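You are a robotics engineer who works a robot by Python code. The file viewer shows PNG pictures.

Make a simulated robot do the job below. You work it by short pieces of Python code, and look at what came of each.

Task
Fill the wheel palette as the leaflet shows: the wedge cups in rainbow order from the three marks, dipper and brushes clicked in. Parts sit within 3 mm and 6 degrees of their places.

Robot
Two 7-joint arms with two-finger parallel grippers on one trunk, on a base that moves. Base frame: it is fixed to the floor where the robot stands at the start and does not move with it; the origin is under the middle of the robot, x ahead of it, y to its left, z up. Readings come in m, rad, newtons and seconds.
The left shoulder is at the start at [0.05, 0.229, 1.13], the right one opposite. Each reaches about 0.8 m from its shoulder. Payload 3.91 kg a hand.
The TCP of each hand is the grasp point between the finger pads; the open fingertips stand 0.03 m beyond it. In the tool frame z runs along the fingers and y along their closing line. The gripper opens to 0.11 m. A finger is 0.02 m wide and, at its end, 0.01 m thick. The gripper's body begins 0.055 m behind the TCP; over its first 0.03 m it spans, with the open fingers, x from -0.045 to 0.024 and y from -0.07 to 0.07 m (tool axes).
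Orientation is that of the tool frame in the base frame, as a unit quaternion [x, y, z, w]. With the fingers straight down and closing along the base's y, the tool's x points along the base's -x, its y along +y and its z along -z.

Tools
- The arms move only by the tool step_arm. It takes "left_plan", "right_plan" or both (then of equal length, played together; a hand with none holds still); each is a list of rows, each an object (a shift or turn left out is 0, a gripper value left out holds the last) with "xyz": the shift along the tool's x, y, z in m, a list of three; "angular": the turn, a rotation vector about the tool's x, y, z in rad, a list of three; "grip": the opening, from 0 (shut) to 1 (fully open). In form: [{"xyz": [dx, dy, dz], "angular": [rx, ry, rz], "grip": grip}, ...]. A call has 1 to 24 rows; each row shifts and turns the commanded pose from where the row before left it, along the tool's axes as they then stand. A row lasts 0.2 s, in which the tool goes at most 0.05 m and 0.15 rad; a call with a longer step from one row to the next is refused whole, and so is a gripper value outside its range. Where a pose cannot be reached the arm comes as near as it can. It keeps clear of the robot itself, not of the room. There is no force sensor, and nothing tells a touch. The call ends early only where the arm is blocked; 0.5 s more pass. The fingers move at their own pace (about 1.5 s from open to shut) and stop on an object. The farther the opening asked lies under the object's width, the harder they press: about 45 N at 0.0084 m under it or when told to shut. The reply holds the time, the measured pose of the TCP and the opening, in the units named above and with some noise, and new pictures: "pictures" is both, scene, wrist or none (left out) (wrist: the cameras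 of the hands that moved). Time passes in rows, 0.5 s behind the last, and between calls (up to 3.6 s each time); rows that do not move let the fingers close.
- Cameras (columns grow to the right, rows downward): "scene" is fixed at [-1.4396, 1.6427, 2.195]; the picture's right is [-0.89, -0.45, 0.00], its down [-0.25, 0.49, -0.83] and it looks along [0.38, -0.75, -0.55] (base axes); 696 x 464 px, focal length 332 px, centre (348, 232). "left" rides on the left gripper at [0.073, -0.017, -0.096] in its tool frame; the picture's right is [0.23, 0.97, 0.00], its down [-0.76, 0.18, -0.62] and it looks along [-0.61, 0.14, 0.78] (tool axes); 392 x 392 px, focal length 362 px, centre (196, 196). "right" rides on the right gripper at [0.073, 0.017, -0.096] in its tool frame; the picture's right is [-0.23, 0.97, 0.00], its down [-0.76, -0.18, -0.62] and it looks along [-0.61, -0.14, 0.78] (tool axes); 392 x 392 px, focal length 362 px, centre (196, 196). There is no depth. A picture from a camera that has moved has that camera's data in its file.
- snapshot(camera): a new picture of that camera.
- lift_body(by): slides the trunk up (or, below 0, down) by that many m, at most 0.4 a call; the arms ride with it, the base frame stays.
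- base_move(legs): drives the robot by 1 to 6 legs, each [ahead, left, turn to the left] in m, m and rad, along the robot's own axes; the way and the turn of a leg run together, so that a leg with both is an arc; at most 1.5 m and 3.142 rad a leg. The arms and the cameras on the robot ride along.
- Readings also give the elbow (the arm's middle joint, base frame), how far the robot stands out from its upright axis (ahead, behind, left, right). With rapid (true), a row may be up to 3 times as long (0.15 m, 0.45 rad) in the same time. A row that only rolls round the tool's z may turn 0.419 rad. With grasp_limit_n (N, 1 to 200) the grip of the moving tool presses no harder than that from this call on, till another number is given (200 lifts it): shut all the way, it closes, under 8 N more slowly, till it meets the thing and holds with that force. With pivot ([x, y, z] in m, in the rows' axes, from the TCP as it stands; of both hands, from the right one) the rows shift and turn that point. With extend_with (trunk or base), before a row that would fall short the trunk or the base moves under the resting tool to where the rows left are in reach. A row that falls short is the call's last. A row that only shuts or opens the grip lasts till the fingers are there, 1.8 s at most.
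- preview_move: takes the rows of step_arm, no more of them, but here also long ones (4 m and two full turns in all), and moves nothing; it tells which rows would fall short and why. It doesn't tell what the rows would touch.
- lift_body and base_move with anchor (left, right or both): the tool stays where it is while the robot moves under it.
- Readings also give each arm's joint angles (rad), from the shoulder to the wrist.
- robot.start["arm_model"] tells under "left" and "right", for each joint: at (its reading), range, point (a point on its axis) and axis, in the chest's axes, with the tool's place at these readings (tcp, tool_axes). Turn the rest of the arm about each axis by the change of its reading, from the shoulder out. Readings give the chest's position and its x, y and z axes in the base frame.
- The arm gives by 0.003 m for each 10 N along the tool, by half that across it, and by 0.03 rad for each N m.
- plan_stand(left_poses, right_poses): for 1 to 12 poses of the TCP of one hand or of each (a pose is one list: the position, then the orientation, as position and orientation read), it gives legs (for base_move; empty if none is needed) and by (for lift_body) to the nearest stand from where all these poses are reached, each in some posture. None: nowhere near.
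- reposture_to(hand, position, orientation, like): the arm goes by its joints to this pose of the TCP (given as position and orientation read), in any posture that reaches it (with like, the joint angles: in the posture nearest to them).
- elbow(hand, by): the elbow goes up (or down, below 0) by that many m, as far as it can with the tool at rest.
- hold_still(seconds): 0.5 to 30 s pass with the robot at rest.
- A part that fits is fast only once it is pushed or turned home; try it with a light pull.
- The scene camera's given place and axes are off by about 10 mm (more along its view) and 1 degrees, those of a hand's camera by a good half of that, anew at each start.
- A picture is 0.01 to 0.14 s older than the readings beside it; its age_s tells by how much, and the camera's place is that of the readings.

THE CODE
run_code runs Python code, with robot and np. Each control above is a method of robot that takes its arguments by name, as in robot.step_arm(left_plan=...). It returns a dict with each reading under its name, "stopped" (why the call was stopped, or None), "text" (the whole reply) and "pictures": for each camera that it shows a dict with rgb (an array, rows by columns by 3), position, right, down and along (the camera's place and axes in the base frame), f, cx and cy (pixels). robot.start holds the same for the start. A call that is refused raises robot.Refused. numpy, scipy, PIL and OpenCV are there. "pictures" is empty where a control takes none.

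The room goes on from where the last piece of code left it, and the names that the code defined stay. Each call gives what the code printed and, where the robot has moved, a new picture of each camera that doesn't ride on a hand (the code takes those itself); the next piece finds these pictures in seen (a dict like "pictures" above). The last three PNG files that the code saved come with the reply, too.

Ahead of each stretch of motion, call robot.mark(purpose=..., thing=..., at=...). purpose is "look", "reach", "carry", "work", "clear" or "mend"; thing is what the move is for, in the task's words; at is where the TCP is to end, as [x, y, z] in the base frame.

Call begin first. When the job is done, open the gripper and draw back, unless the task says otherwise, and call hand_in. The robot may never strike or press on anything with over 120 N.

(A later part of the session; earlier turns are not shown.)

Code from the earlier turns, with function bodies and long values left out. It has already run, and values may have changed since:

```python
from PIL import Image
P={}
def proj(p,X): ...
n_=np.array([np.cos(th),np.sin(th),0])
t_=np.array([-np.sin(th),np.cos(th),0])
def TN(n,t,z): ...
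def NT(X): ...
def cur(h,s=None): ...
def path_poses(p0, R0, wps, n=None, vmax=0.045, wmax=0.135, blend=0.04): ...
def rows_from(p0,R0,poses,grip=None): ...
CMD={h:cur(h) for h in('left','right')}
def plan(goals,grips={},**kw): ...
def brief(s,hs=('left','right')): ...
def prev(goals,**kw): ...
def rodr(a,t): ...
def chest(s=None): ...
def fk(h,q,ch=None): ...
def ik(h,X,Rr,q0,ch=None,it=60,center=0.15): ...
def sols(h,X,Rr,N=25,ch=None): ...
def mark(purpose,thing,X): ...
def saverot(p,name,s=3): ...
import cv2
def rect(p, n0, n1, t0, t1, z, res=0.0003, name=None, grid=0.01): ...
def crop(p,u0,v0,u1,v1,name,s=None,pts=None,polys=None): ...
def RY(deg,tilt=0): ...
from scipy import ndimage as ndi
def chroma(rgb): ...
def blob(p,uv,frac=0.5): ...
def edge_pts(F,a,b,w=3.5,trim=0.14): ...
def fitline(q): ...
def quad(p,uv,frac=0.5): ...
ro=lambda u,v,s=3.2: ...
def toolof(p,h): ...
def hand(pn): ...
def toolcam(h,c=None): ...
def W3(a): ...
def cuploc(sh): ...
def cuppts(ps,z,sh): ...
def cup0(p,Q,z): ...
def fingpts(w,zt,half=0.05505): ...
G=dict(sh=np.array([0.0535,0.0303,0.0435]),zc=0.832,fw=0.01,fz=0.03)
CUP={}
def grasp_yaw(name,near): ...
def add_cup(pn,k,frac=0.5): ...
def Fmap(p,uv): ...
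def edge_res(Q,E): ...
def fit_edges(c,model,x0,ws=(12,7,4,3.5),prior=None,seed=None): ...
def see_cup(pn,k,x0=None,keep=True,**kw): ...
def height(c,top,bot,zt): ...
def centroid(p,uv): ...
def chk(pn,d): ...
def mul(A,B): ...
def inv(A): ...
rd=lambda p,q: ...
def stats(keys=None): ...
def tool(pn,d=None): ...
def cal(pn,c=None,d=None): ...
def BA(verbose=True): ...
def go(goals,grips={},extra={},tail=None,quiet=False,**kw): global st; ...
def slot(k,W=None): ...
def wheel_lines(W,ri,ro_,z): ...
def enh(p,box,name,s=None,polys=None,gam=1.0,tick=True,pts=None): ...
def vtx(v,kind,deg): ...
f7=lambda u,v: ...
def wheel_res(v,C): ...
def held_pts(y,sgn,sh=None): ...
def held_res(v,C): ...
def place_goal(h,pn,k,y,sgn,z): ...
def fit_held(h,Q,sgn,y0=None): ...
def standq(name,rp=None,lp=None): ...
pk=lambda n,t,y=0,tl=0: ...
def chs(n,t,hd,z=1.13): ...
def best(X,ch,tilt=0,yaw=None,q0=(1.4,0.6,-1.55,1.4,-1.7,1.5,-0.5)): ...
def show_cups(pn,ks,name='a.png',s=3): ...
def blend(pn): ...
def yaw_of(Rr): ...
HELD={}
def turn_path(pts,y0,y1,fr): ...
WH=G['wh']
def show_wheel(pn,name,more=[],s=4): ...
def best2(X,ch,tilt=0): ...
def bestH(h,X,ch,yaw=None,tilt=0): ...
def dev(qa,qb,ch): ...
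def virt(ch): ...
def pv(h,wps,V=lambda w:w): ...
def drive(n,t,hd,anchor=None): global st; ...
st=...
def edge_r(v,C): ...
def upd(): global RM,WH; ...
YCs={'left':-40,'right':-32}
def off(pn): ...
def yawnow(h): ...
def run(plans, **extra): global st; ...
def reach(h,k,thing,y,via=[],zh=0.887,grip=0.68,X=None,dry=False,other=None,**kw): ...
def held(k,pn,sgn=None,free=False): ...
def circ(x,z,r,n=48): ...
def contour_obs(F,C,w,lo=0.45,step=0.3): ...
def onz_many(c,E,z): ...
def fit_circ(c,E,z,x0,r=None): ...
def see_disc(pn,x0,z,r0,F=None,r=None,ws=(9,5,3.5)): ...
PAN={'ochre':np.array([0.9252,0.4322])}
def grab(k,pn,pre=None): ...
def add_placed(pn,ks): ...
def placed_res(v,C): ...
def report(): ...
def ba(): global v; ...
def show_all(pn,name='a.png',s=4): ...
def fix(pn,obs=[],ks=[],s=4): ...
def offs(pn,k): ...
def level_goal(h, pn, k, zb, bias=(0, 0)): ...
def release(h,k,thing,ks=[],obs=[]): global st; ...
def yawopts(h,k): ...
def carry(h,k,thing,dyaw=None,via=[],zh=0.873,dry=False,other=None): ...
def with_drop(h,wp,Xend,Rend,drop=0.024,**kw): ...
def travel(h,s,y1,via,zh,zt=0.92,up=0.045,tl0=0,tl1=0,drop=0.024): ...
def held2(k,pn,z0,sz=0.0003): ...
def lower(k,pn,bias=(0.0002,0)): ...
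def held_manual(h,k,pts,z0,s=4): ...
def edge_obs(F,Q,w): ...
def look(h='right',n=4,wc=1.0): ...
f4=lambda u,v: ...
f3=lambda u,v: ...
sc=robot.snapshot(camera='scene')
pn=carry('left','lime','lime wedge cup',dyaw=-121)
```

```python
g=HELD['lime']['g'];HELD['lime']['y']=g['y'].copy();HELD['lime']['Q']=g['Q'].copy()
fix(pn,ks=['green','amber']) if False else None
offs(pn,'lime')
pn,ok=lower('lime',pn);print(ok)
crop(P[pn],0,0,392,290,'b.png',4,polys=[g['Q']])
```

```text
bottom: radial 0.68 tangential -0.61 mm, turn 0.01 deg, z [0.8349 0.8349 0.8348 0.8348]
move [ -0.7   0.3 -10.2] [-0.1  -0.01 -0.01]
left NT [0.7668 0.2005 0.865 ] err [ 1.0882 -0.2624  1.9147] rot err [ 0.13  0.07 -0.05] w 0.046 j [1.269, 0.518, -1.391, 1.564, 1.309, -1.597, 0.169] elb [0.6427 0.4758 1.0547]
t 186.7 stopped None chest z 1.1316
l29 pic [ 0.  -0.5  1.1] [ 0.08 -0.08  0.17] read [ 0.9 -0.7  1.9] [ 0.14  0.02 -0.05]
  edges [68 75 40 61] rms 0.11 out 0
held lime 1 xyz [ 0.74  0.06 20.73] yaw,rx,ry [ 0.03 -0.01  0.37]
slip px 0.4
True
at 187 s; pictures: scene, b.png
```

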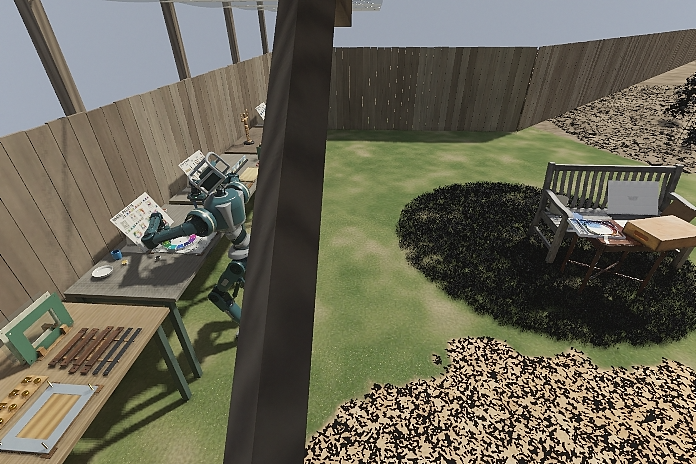

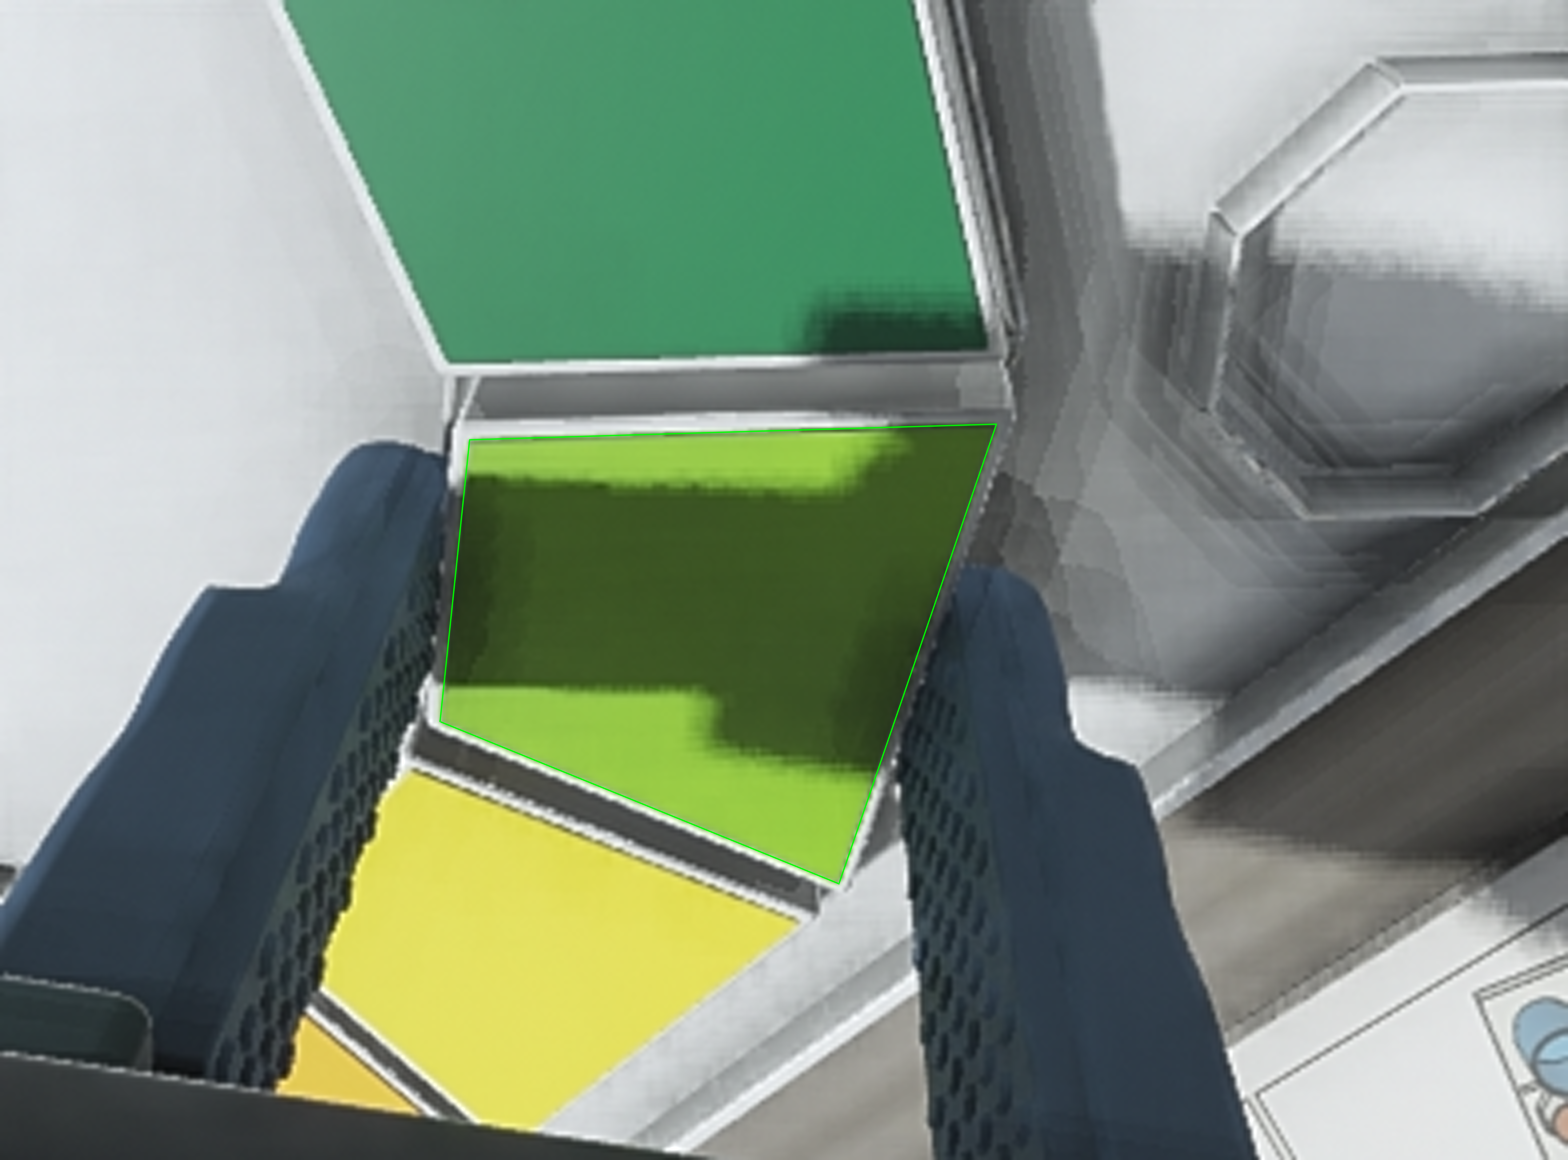

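```python
fix(pn,ks=['green']);offs(pn,'lime')
Xp,Rt=tool(pn);W=NT(held_pts(HELD['lime']['y'],1)@Rt.T+Xp);print(W[:,2],G['zp'])
if W[:,2].mean()<0.8455:
    pn=release('left','lime','lime wedge cup',ks=['green'])
```

```text
pose fix [-0.37  0.9   1.01] [0.   0.01 0.  ] res px [] edges [('green', 18)] 0.06
bottom: radial 0.34 tangential 0.75 mm, turn 0.02 deg, z [0.8253 0.8257 0.8256 0.8253]
[0.8438 0.8442 0.8441 0.8438] 0.8424486576998733
l30 pic [ 0.1 -0.6  0.9] [ 0.08 -0.08  0.17] read [ 1.1 -0.7  1.7] [ 0.14  0.02 -0.05]
pose fix [-0.32  0.82  0.75] [0.   0.01 0.01] res px [] edges [('green', 18)] 0.06
  edges [68 74 40 61] rms 0.10 out 0
held lime 1 xyz [ 0.66  0.06 21.68] yaw,rx,ry [0.09 0.25 0.02]
shift px 1.2
rest: off slot [0.1 0.5] top z [0.8426 0.8426 0.8428 0.8427]
at 187 s; pictures: scene, rel.png
```

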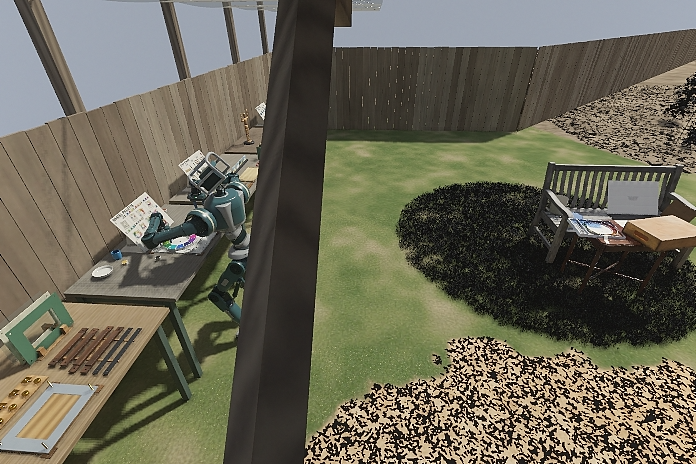

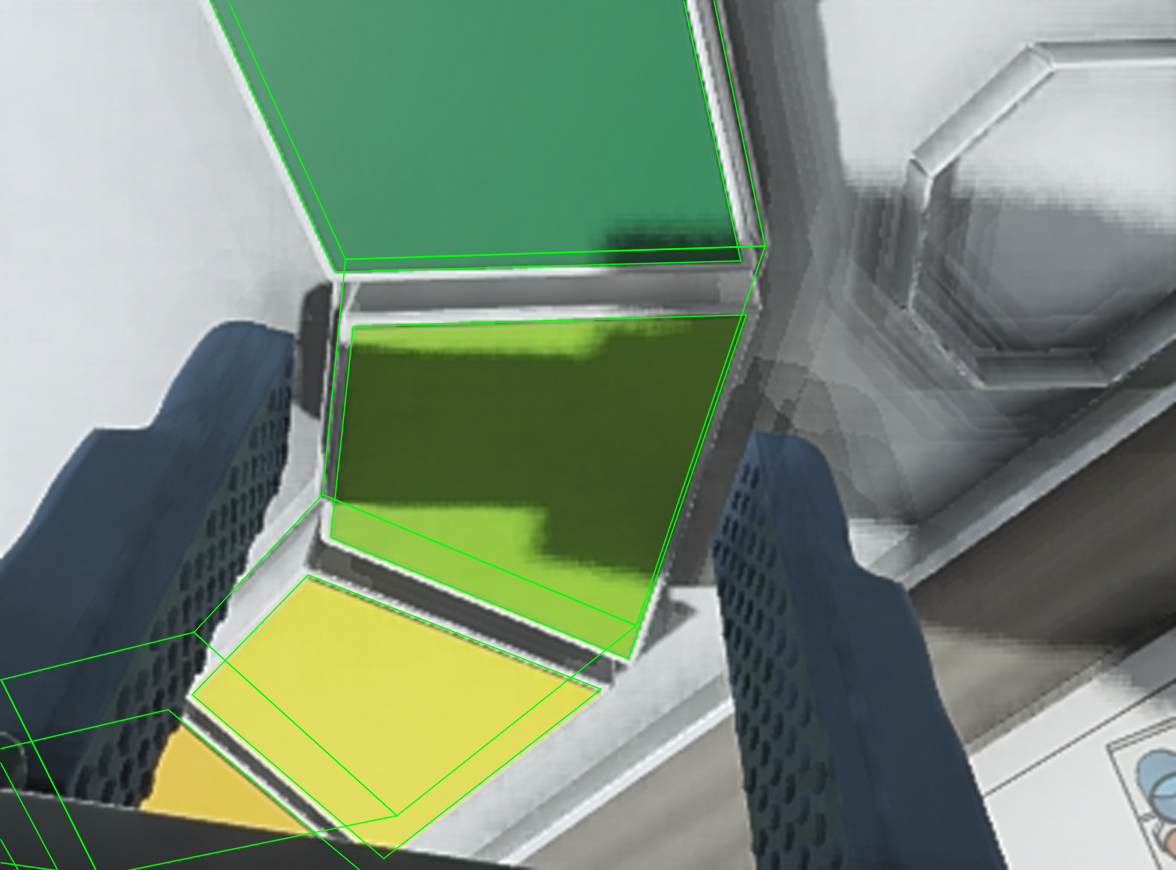

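```python
def sheet(names,name,s=2,cols=3):
    ims=[]
    for k in names:
        im=cv2.resize(np.clip(P[k]['rgb'],0,255).astype(np.uint8),None,fx=s,fy=s,interpolation=cv2.INTER_CUBIC);cv2.putText(im,k,(5,25),0,0.9,(255,0,255),2);ims.append(im)
    while len(ims)%cols:ims.append(np.zeros_like(ims[0]))
    Image.fromarray(np.vstack([np.hstack(ims[i:i+cols]) for i in range(0,len(ims),cols)])).save(name)
print(list(P.keys()))
sheet(['r1','r3','r14','r42'],'a.png',2,2)
sheet(['l12','l20','l22','l24'],'b.png',2,2)
```

```text
['left', 'right', 'scene', 'l1', 'r1', 'r2', 'r3', 'r4', 'r4b', 'r11', 'r12', 'r13', 'r14', 'r15', 'r16', 'r17', 'r18', 'r19', 'r20', 'r21', 'r22', 'r23', 'r24', 'r25', 'r26', 'r27', 'r28', 'r29', 'r30', 'r31', 'r32', 'r33', 'r34', 'r35', 'r36', 'r37', 'r38', 'r39', 'r40', 'r41', 'r42', 'r43', 'l11', 'l12', 'l13', 'l14', 'l15', 'l16', 'l17', 'l18', 'l19', 'l20', 'l21', 'l22', 'l23', 'l24', 'l25', 'r44', 'r45', 'r46', 'r47', 'r48', 'r49', 'r50', 'r51', 'r52', 'r53', 'r54', 'r55', 'r56', 'r57', 'r58', 'r59', 'r60', 'r61', 'r62', 'r63', 'r64', 'r65', 'l26', 'l27', 'l28', 'l29', 'l30']
at 187 s; pictures: a.png, b.png
```

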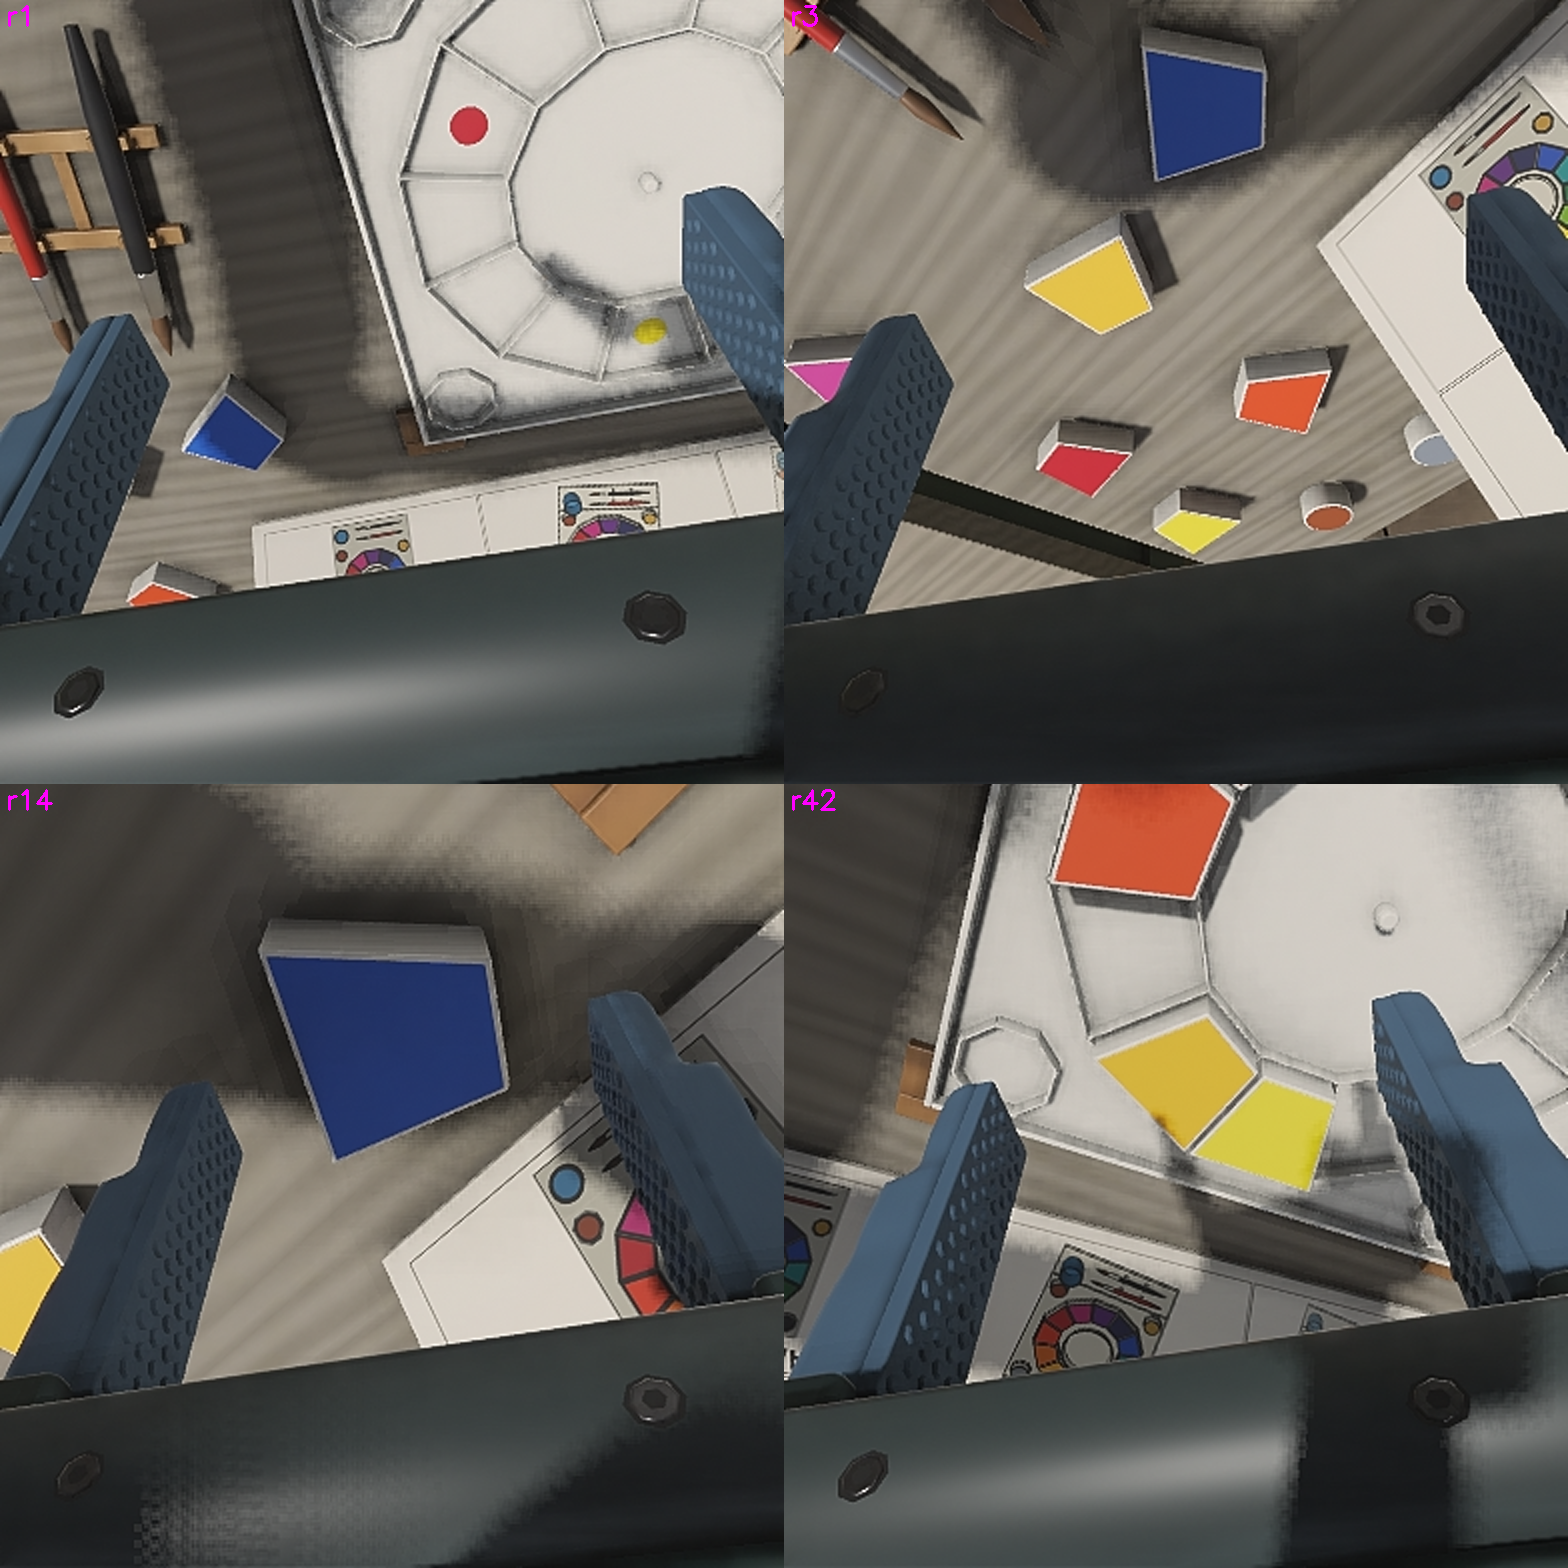

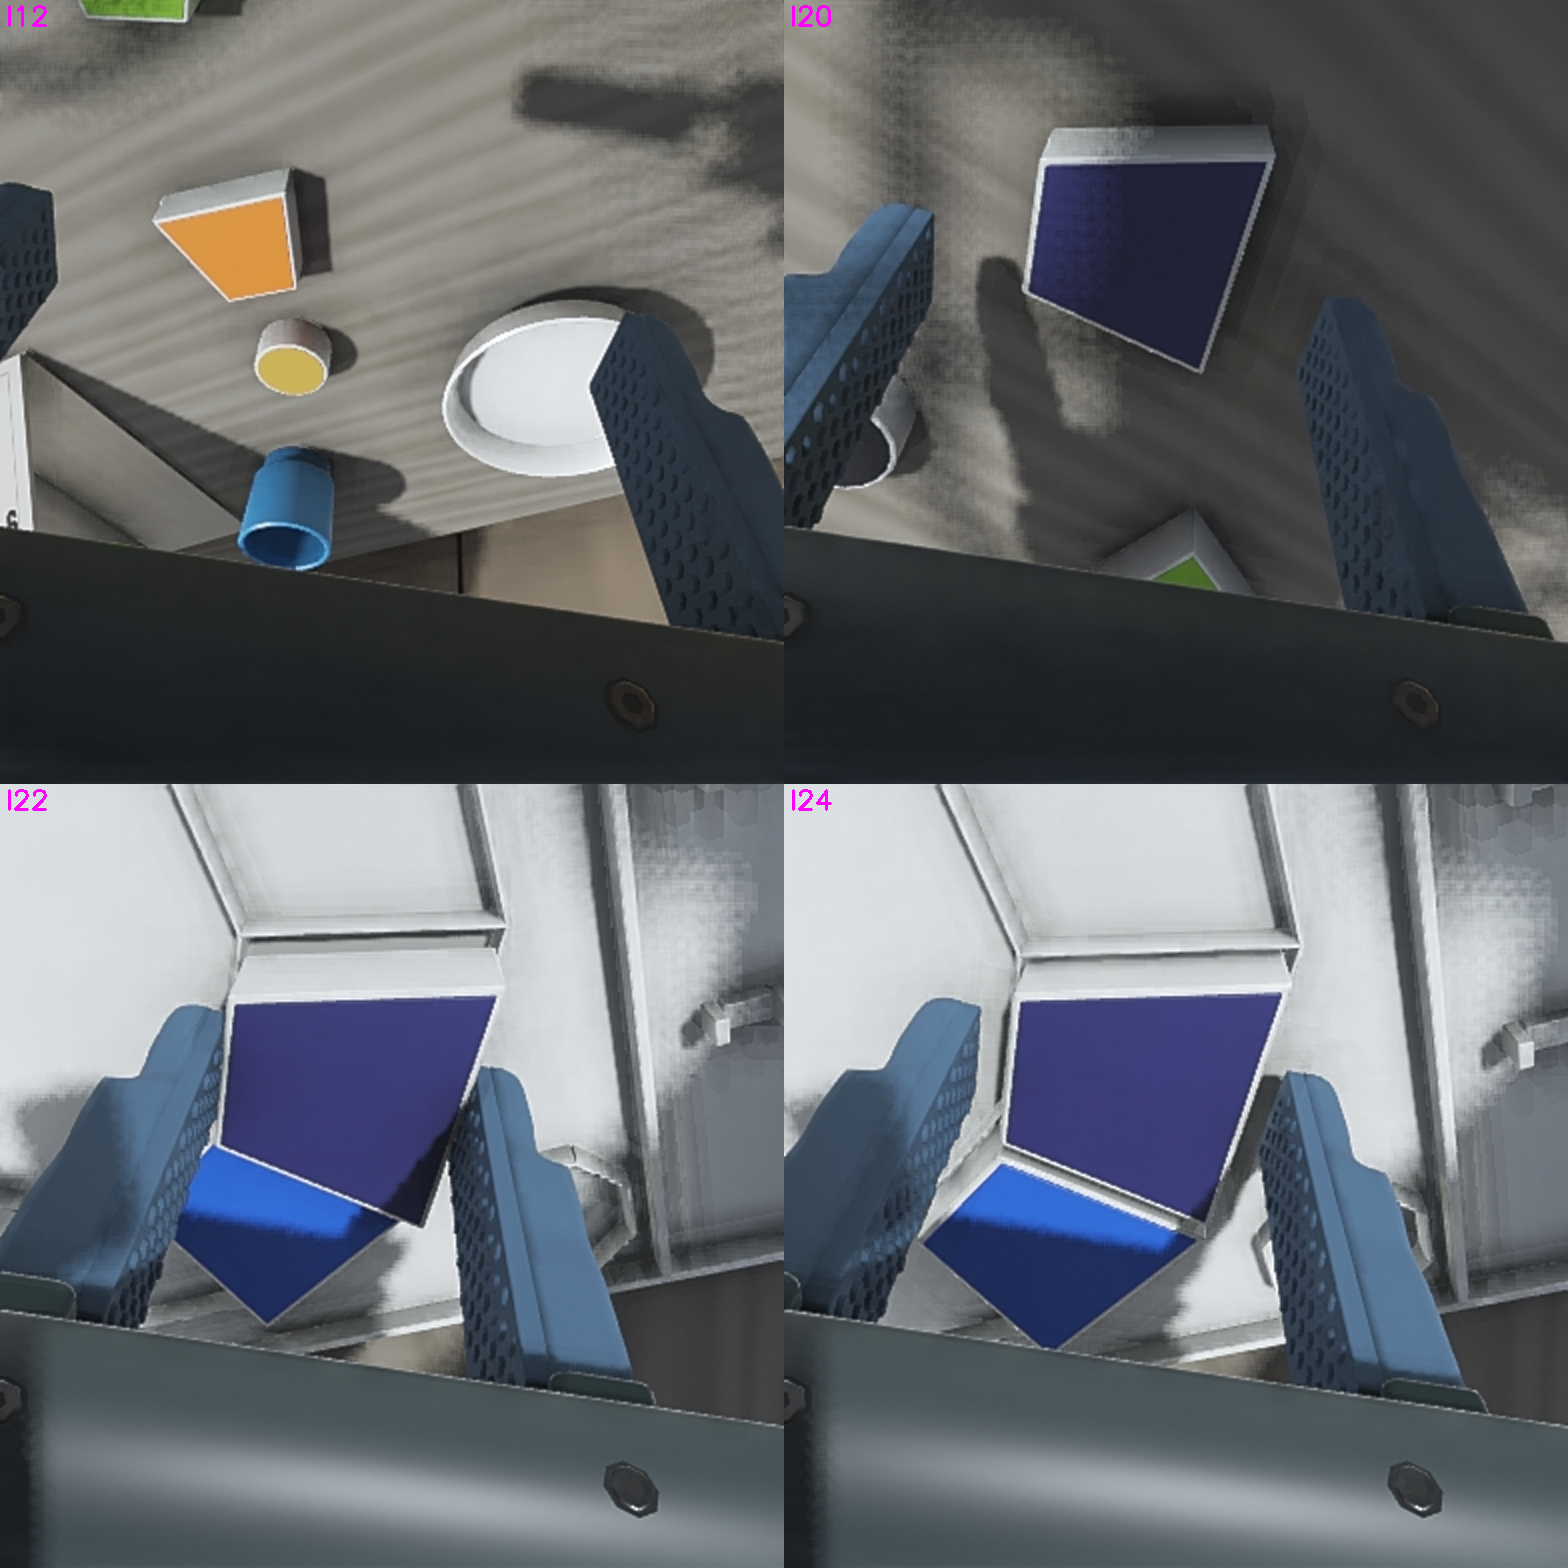

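```python
print({k:(np.round(v,4) if not isinstance(v,dict) else v) for k,v in G.items() if not k.startswith('q_')})
WELL0={'black':(0.797,0.267),'grey':(0.797,0.047),'sienna':(0.576,0.046),'ochre':(0.576,0.267)}
def vis(pn,X):
    c=cal(pn)
    if (X-c['position'])@c['along']<0.03:return False
    uv=proj(c,X);return 5<uv[0]<387 and 5<uv[1]<290
for k,w in WELL0.items():
    print(k,[(pn,proj(cal(pn),TN(*w,0.83)).round().tolist()) for pn in P if pn[0] in 'lr' and pn[1:2].isdigit() and vis(pn,TN(*w,0.83))])
```

```text
{'sh': array([0.0537, 0.0304, 0.0434]), 'zc': np.float64(0.8387), 'fw': np.float64(0.0096), 'fz': np.float64(0.0299), 'wh': array([0.6871, 0.1564, 0.0016]), 'ri': np.float64(0.0658), 'ro': np.float64(0.1153), 'zw': np.float64(0.8292), 'zf': np.float64(0.8231), 'rm': np.float64(0.091), 'h_blue': array([ 0.    , -0.0001,  0.02  , -0.0019]), 'edge': array([ 0.4288, -0.0042]), 'side': np.float64(0.7253), 'zp': np.float64(0.8424), 'h_orange': array([-0.0005,  0.    ,  0.0197,  0.0036])}
black [('r42', [339.0, 218.0]), ('r56', [340.0, 180.0]), ('r57', [348.0, 190.0]), ('r58', [349.0, 193.0]), ('l28', [349.0, 67.0]), ('l29', [357.0, 79.0]), ('l30', [357.0, 79.0])]
grey [('r1', [232.0, 200.0]), ('r28', [270.0, 268.0]), ('r39', [39.0, 64.0]), ('r40', [22.0, 85.0]), ('r41', [22.0, 85.0]), ('r42', [113.0, 144.0]), ('l15', [43.0, 170.0]), ('l16', [28.0, 187.0]), ('l17', [34.0, 187.0]), ('l18', [28.0, 201.0]), ('l19', [28.0, 201.0])]
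sienna [('r23', [340.0, 165.0]), ('r24', [349.0, 194.0]), ('r25', [350.0, 195.0]), ('r34', [269.0, 267.0]), ('r51', [104.0, 222.0]), ('r52', [103.0, 233.0]), ('r53', [101.0, 236.0]), ('r64', [369.0, 67.0])]
ochre [('r16', [104.0, 213.0]), ('r17', [105.0, 237.0]), ('r18', [104.0, 238.0]), ('l22', [276.0, 223.0]), ('l23', [279.0, 236.0]), ('l24', [281.0, 235.0]), ('r61', [206.0, 288.0]), ('r64', [19.0, 99.0])]
at 187 s; pictures: none, as the robot has not moved
```

```python
def octa(c,ap,z,a0=0):
    a=np.radians(22.5+a0+45*np.arange(8));r=ap/np.cos(np.pi/8);return W3(np.stack([c[0]+r*np.cos(a),c[1]+r*np.sin(a),np.full(8,z)],1))
def rectv(pn,c,z,half=0.03,res=0.0001,polys=[],lab=None,en=True):
    cam=cal(pn) if isinstance(pn,str) else pn
    im=rect(cam,c[0]-half,c[0]+half,c[1]-half,c[1]+half,z,res,grid=0).astype(np.float32)
    if en:lo,hi=np.percentile(im,[1,99.7]);im=np.clip((im-lo)/(hi-lo),0,1)*255
    im=np.ascontiguousarray(im.astype(np.uint8)[:int(round(2*half/res)),:int(round(2*half/res))])
    for pl in polys:
        q=NT(onz_many(cam,proj(cam,pl),z)) if False else onz_many(cam,proj(cam,pl),z)
        pts=np.stack([(c[1]+half-q[:,1])/res,(c[0]+half-q[:,0])/res],1)
        cv2.polylines(im,[np.round(pts*16).astype(np.int32)],True,(0,255,0),1,cv2.LINE_AA,4)
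    cv2.putText(im,lab or (pn if isinstance(pn,str) else ''),(5,20),0,0.7,(255,0,255),2);return im
def tile(ims,name,cols=3):
    ims=list(ims)
    while len(ims)%cols:ims.append(np.zeros_like(ims[0]))
    Image.fromarray(np.vstack([np.hstack(ims[i:i+cols]) for i in range(0,len(ims),cols)])).save(name)
def wellc(k,d=0.1103):
    sx,sy={'black':(1,1),'grey':(1,-1),'sienna':(-1,-1),'ochre':(-1,1)}[k];a=WH[2];return WH[:2]+d*np.array([sx*np.cos(a)-sy*np.sin(a),sx*np.sin(a)+sy*np.cos(a)])
L=[('l28','black'),('l30','black'),('r56','black'),('r42','grey'),('r39','grey'),('r23','sienna'),('r64','sienna'),('r64','ochre'),('l22','ochre')]
tile([rectv(pn,wellc(k),0.8292,res=0.00012,polys=[octa(wellc(k),0.0195,0.8292)],lab=pn+k) for pn,k in L],'a.png')
```

```text
at 187 s; pictures: a.png
```

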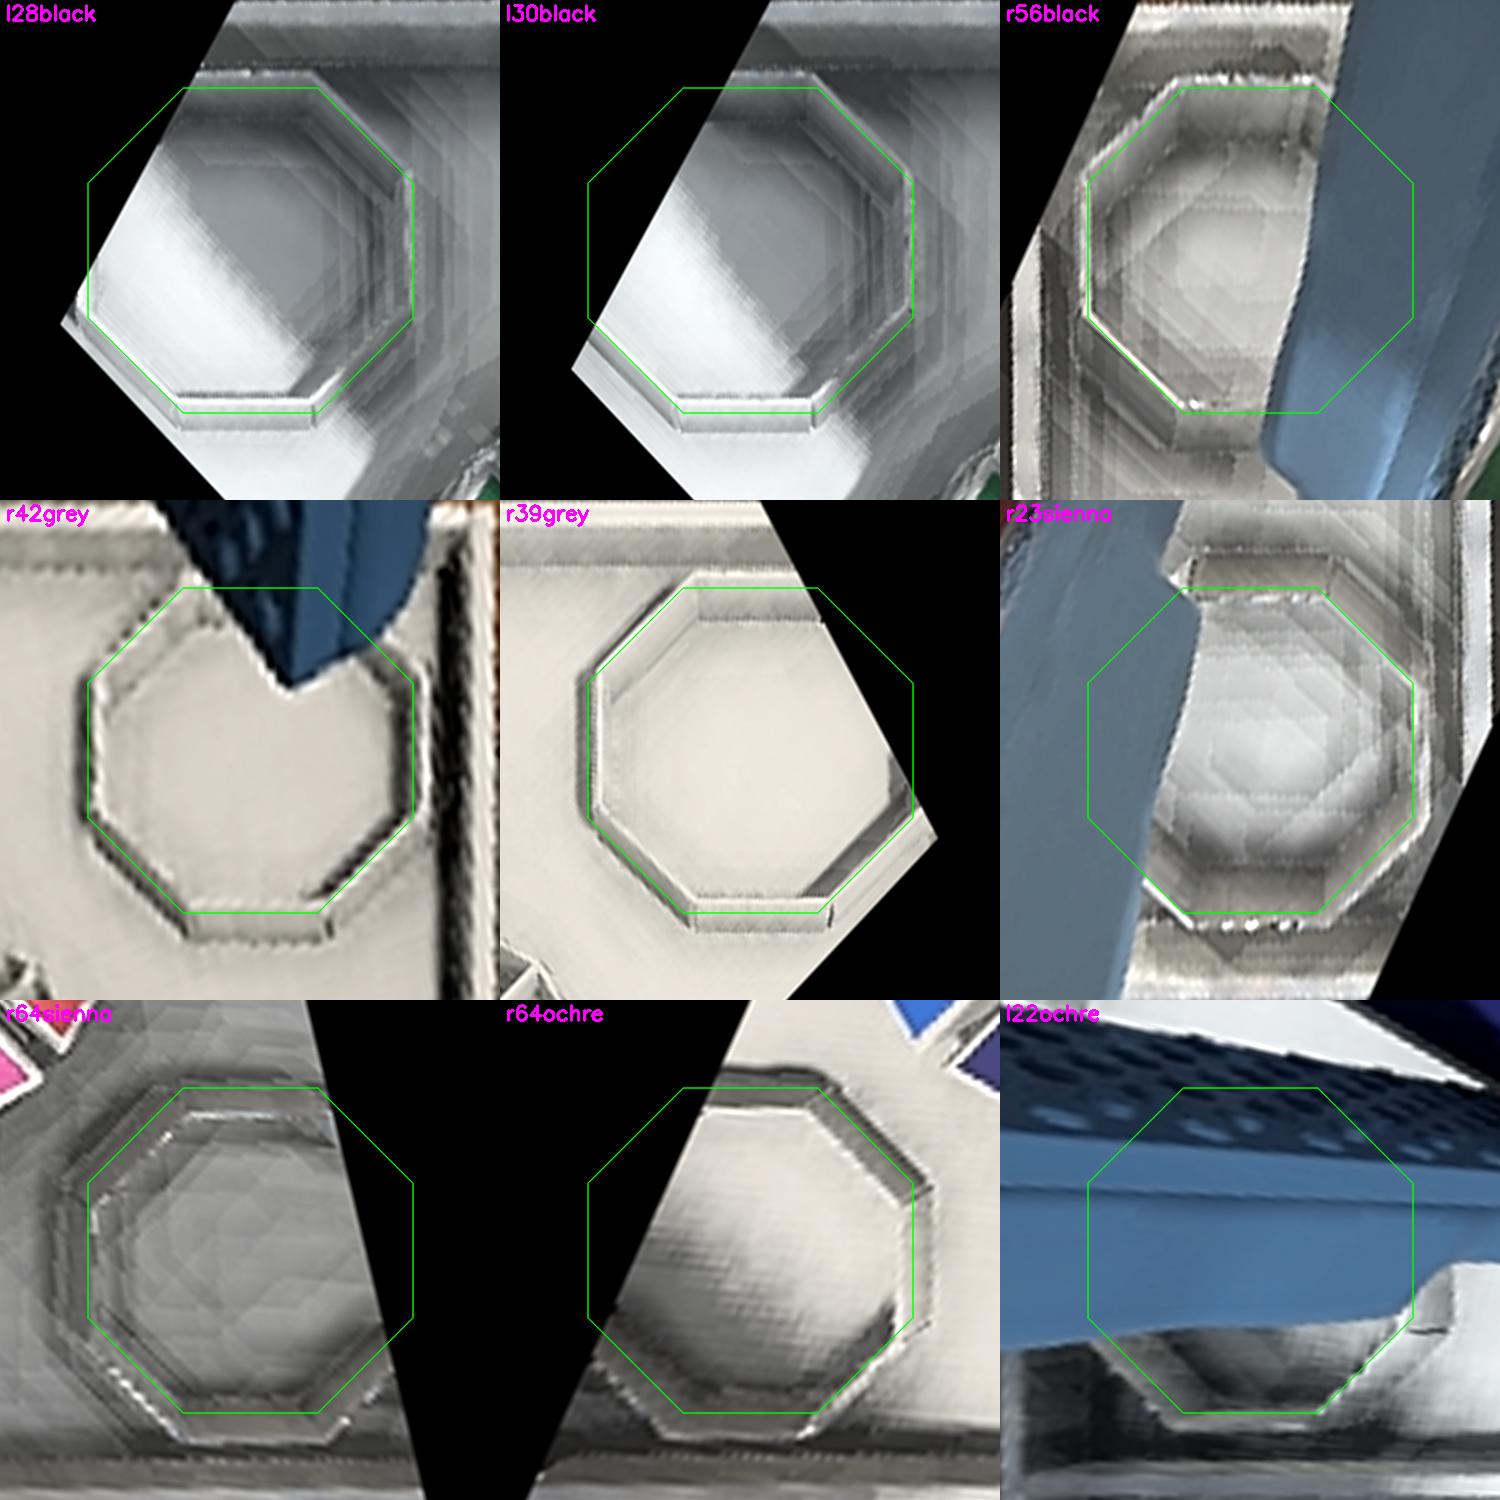

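```python
WD=0.1115
WELL={k:wellc(k,WD) for k in WELL0};print(WELL)
# profiles across the far rim (n) in several pictures, at two heights
def prof(pn,ns,ts,z,axis=0):
    c=cal(pn);N,T=np.meshgrid(ns,ts,indexing='ij');X=N[...,None]*n_+T[...,None]*t_+[0,0,z];uv=proj(c,X)-0.5
    g=ndi.map_coordinates(c['rgb'].mean(2),[uv[...,1],uv[...,0]],order=3);return g.mean(1-axis)
ims=[]
for pn,cc in [('l28',(0.822,0.24)),('l30',(0.822,0.24)),('r56',(0.822,0.265)),('r42',(0.822,0.1)),('r39',(0.822,0.07)),('r1',(0.822,0.1))]:
    print(pn,NT(cal(pn)['position']));ims.append(rectv(pn,cc,0.8335,half=0.025))
tile(ims,'a.png')
c=cal('l20');crop(c,0,160,110,270,'b.png',10)
print(NT(c['position']))
```

```text
{'black': array([0.7984, 0.2681]), 'grey': array([0.7988, 0.0451]), 'sienna': array([0.5758, 0.0448]), 'ochre': array([0.5754, 0.2678])}
l28 [0.7236 0.2613 0.9688]
l30 [0.7229 0.2621 0.9588]
r56 [0.6723 0.2869 0.9727]
r42 [0.6299 0.0535 1.085 ]
r39 [0.7129 0.0536 0.9812]
r1 [0.522  0.0705 1.1584]
[0.5697 0.3712 0.9829]
at 187 s; pictures: a.png, b.png
```

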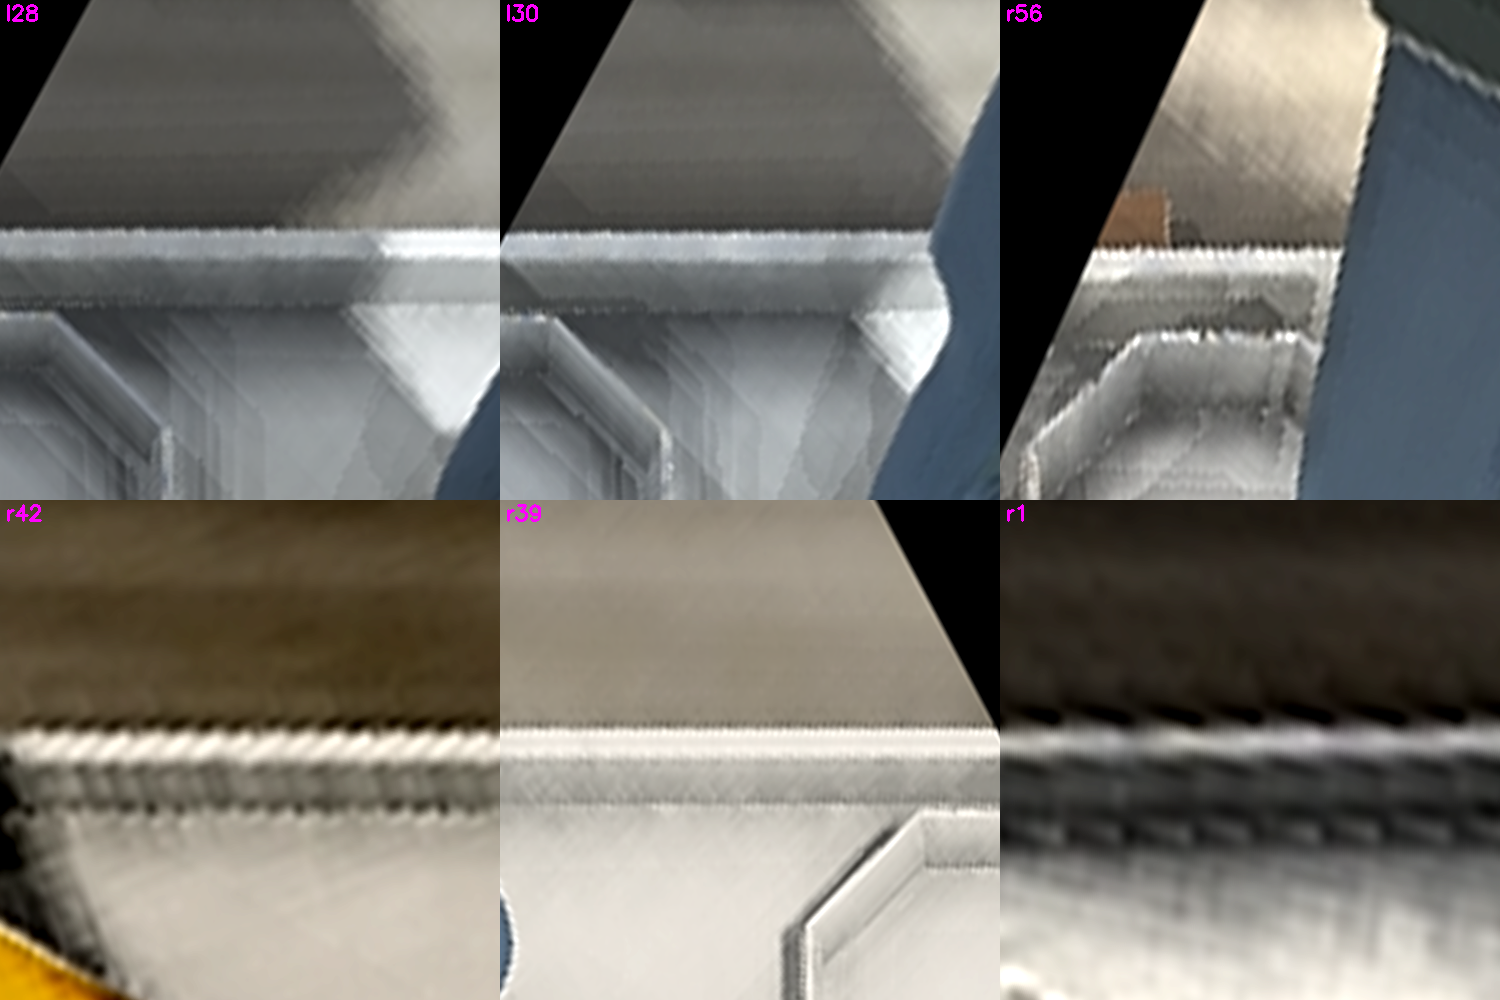

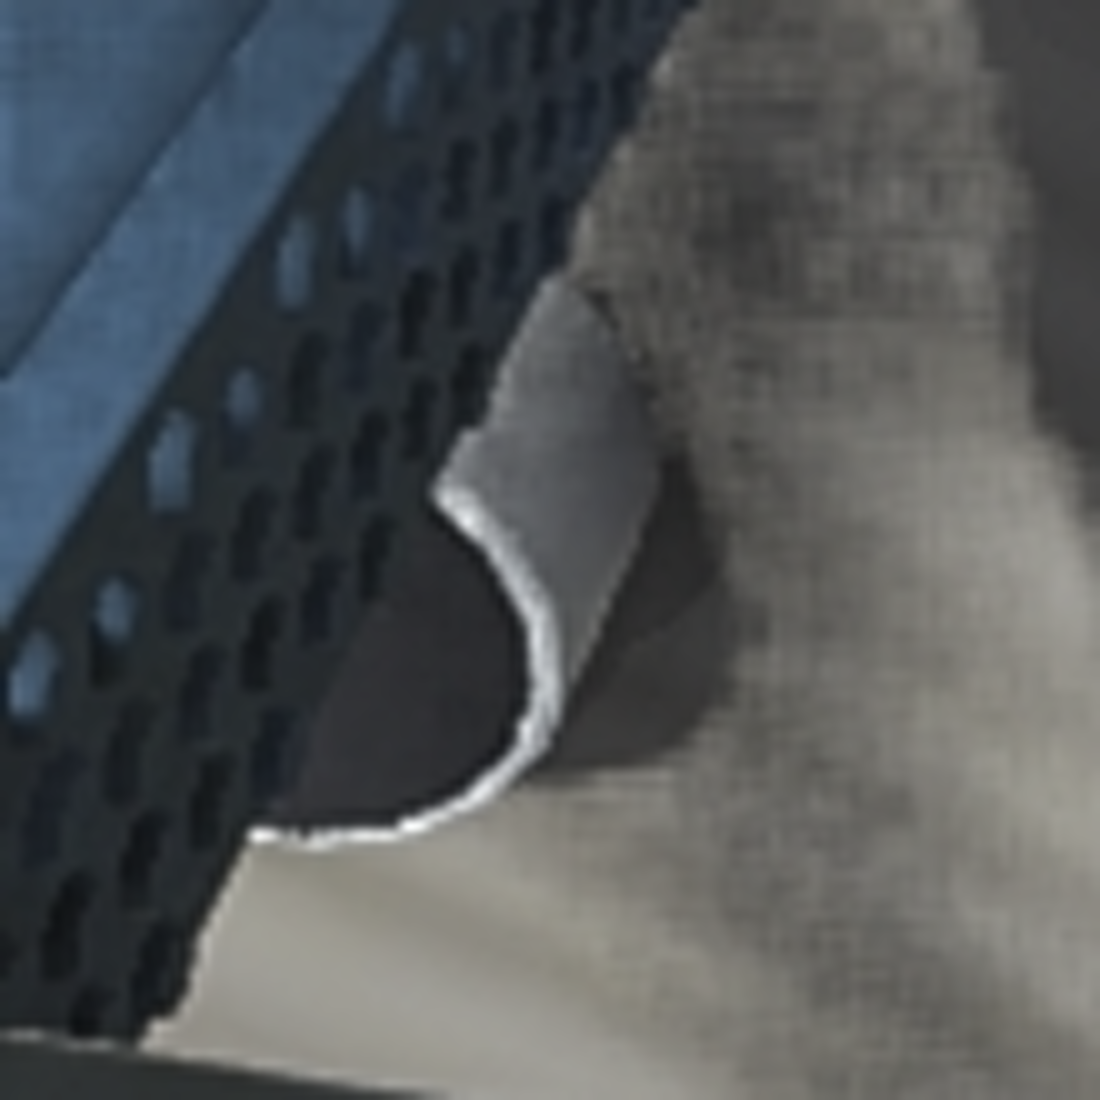

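```python
E=np.array([[440,505],[490,560],[520,620],[528,680],[515,745],[470,792],[400,822],[320,832]])/10+[0,160]
x,e=fit_circ(c,E,0.8395,[0.73,0.365,0.0158]);print(x,e)
x,e=fit_circ(c,E,0.8395,[0.73,0.365,0.0158],0.0158);print(x,e);PAN['black']=x[:2];print(PAN)
print(st['robot x, y, heading'],st['chest position'],yawnow('left'),YCs)
ch=(np.array(st['chest position']),np.array([st['chest x axis'],st['chest y axis'],st['chest z axis']]).T) if 'chest x axis' in st else None
print([k for k in st])
```

```text
[0.7314 0.3674 0.0161] 0.07727146061637172
[0.7314 0.3677 0.0158] 0.0629151026644327
{'ochre': array([0.9252, 0.4322]), 'black': array([0.7314, 0.3677])}
[0.173, 0.2688, 0.203] [0.1714, 0.2657, 1.1316] -59.89756208668012 {'left': np.float64(-59.9084596625905), 'right': -90}
['stopped', 'text', 'time_s', 'left_position', 'left_orientation', 'left_grip_width', 'left_joint angles', 'left_elbow', 'right_position', 'right_orientation', 'right_grip_width', 'right_joint angles', 'right_elbow', "left joints allow a turn about the tool's z of", 'trunk travel left (down, up)', 'robot x, y, heading', 'stands out', 'chest position', 'chest axes', 'pictures']
at 187 s; pictures: none, as the robot has not moved
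```

```python
pn=reach('left','black','black round pan',-50,X=PAN['black'],grip=0.53)
c=cal(pn);crop(c,0,0,392,300,'a.png',4,polys=[proj(c,circ(PAN['black'],0.8395,0.0158))])
```

```text
turn 10 8 every row is in reach
left NT [0.7311 0.3689 0.8892] err [-0.7173  0.9762  2.2   ] rot err [-0.08  0.14 -0.04] w 0.0579 j [1.22, 1.051, -1.309, 1.92, 1.396, -1.592, 0.168] elb [0.5655 0.6172 1.0776]
t 189.4 stopped None chest z 1.1298
l31 pic [-1.5 -1.1  1. ] [ 0.1   0.23 -0.01] read [-0.3  1.2  2.2] [-0.02  0.16 -0.04]
at 189 s; pictures: scene, a.png
```

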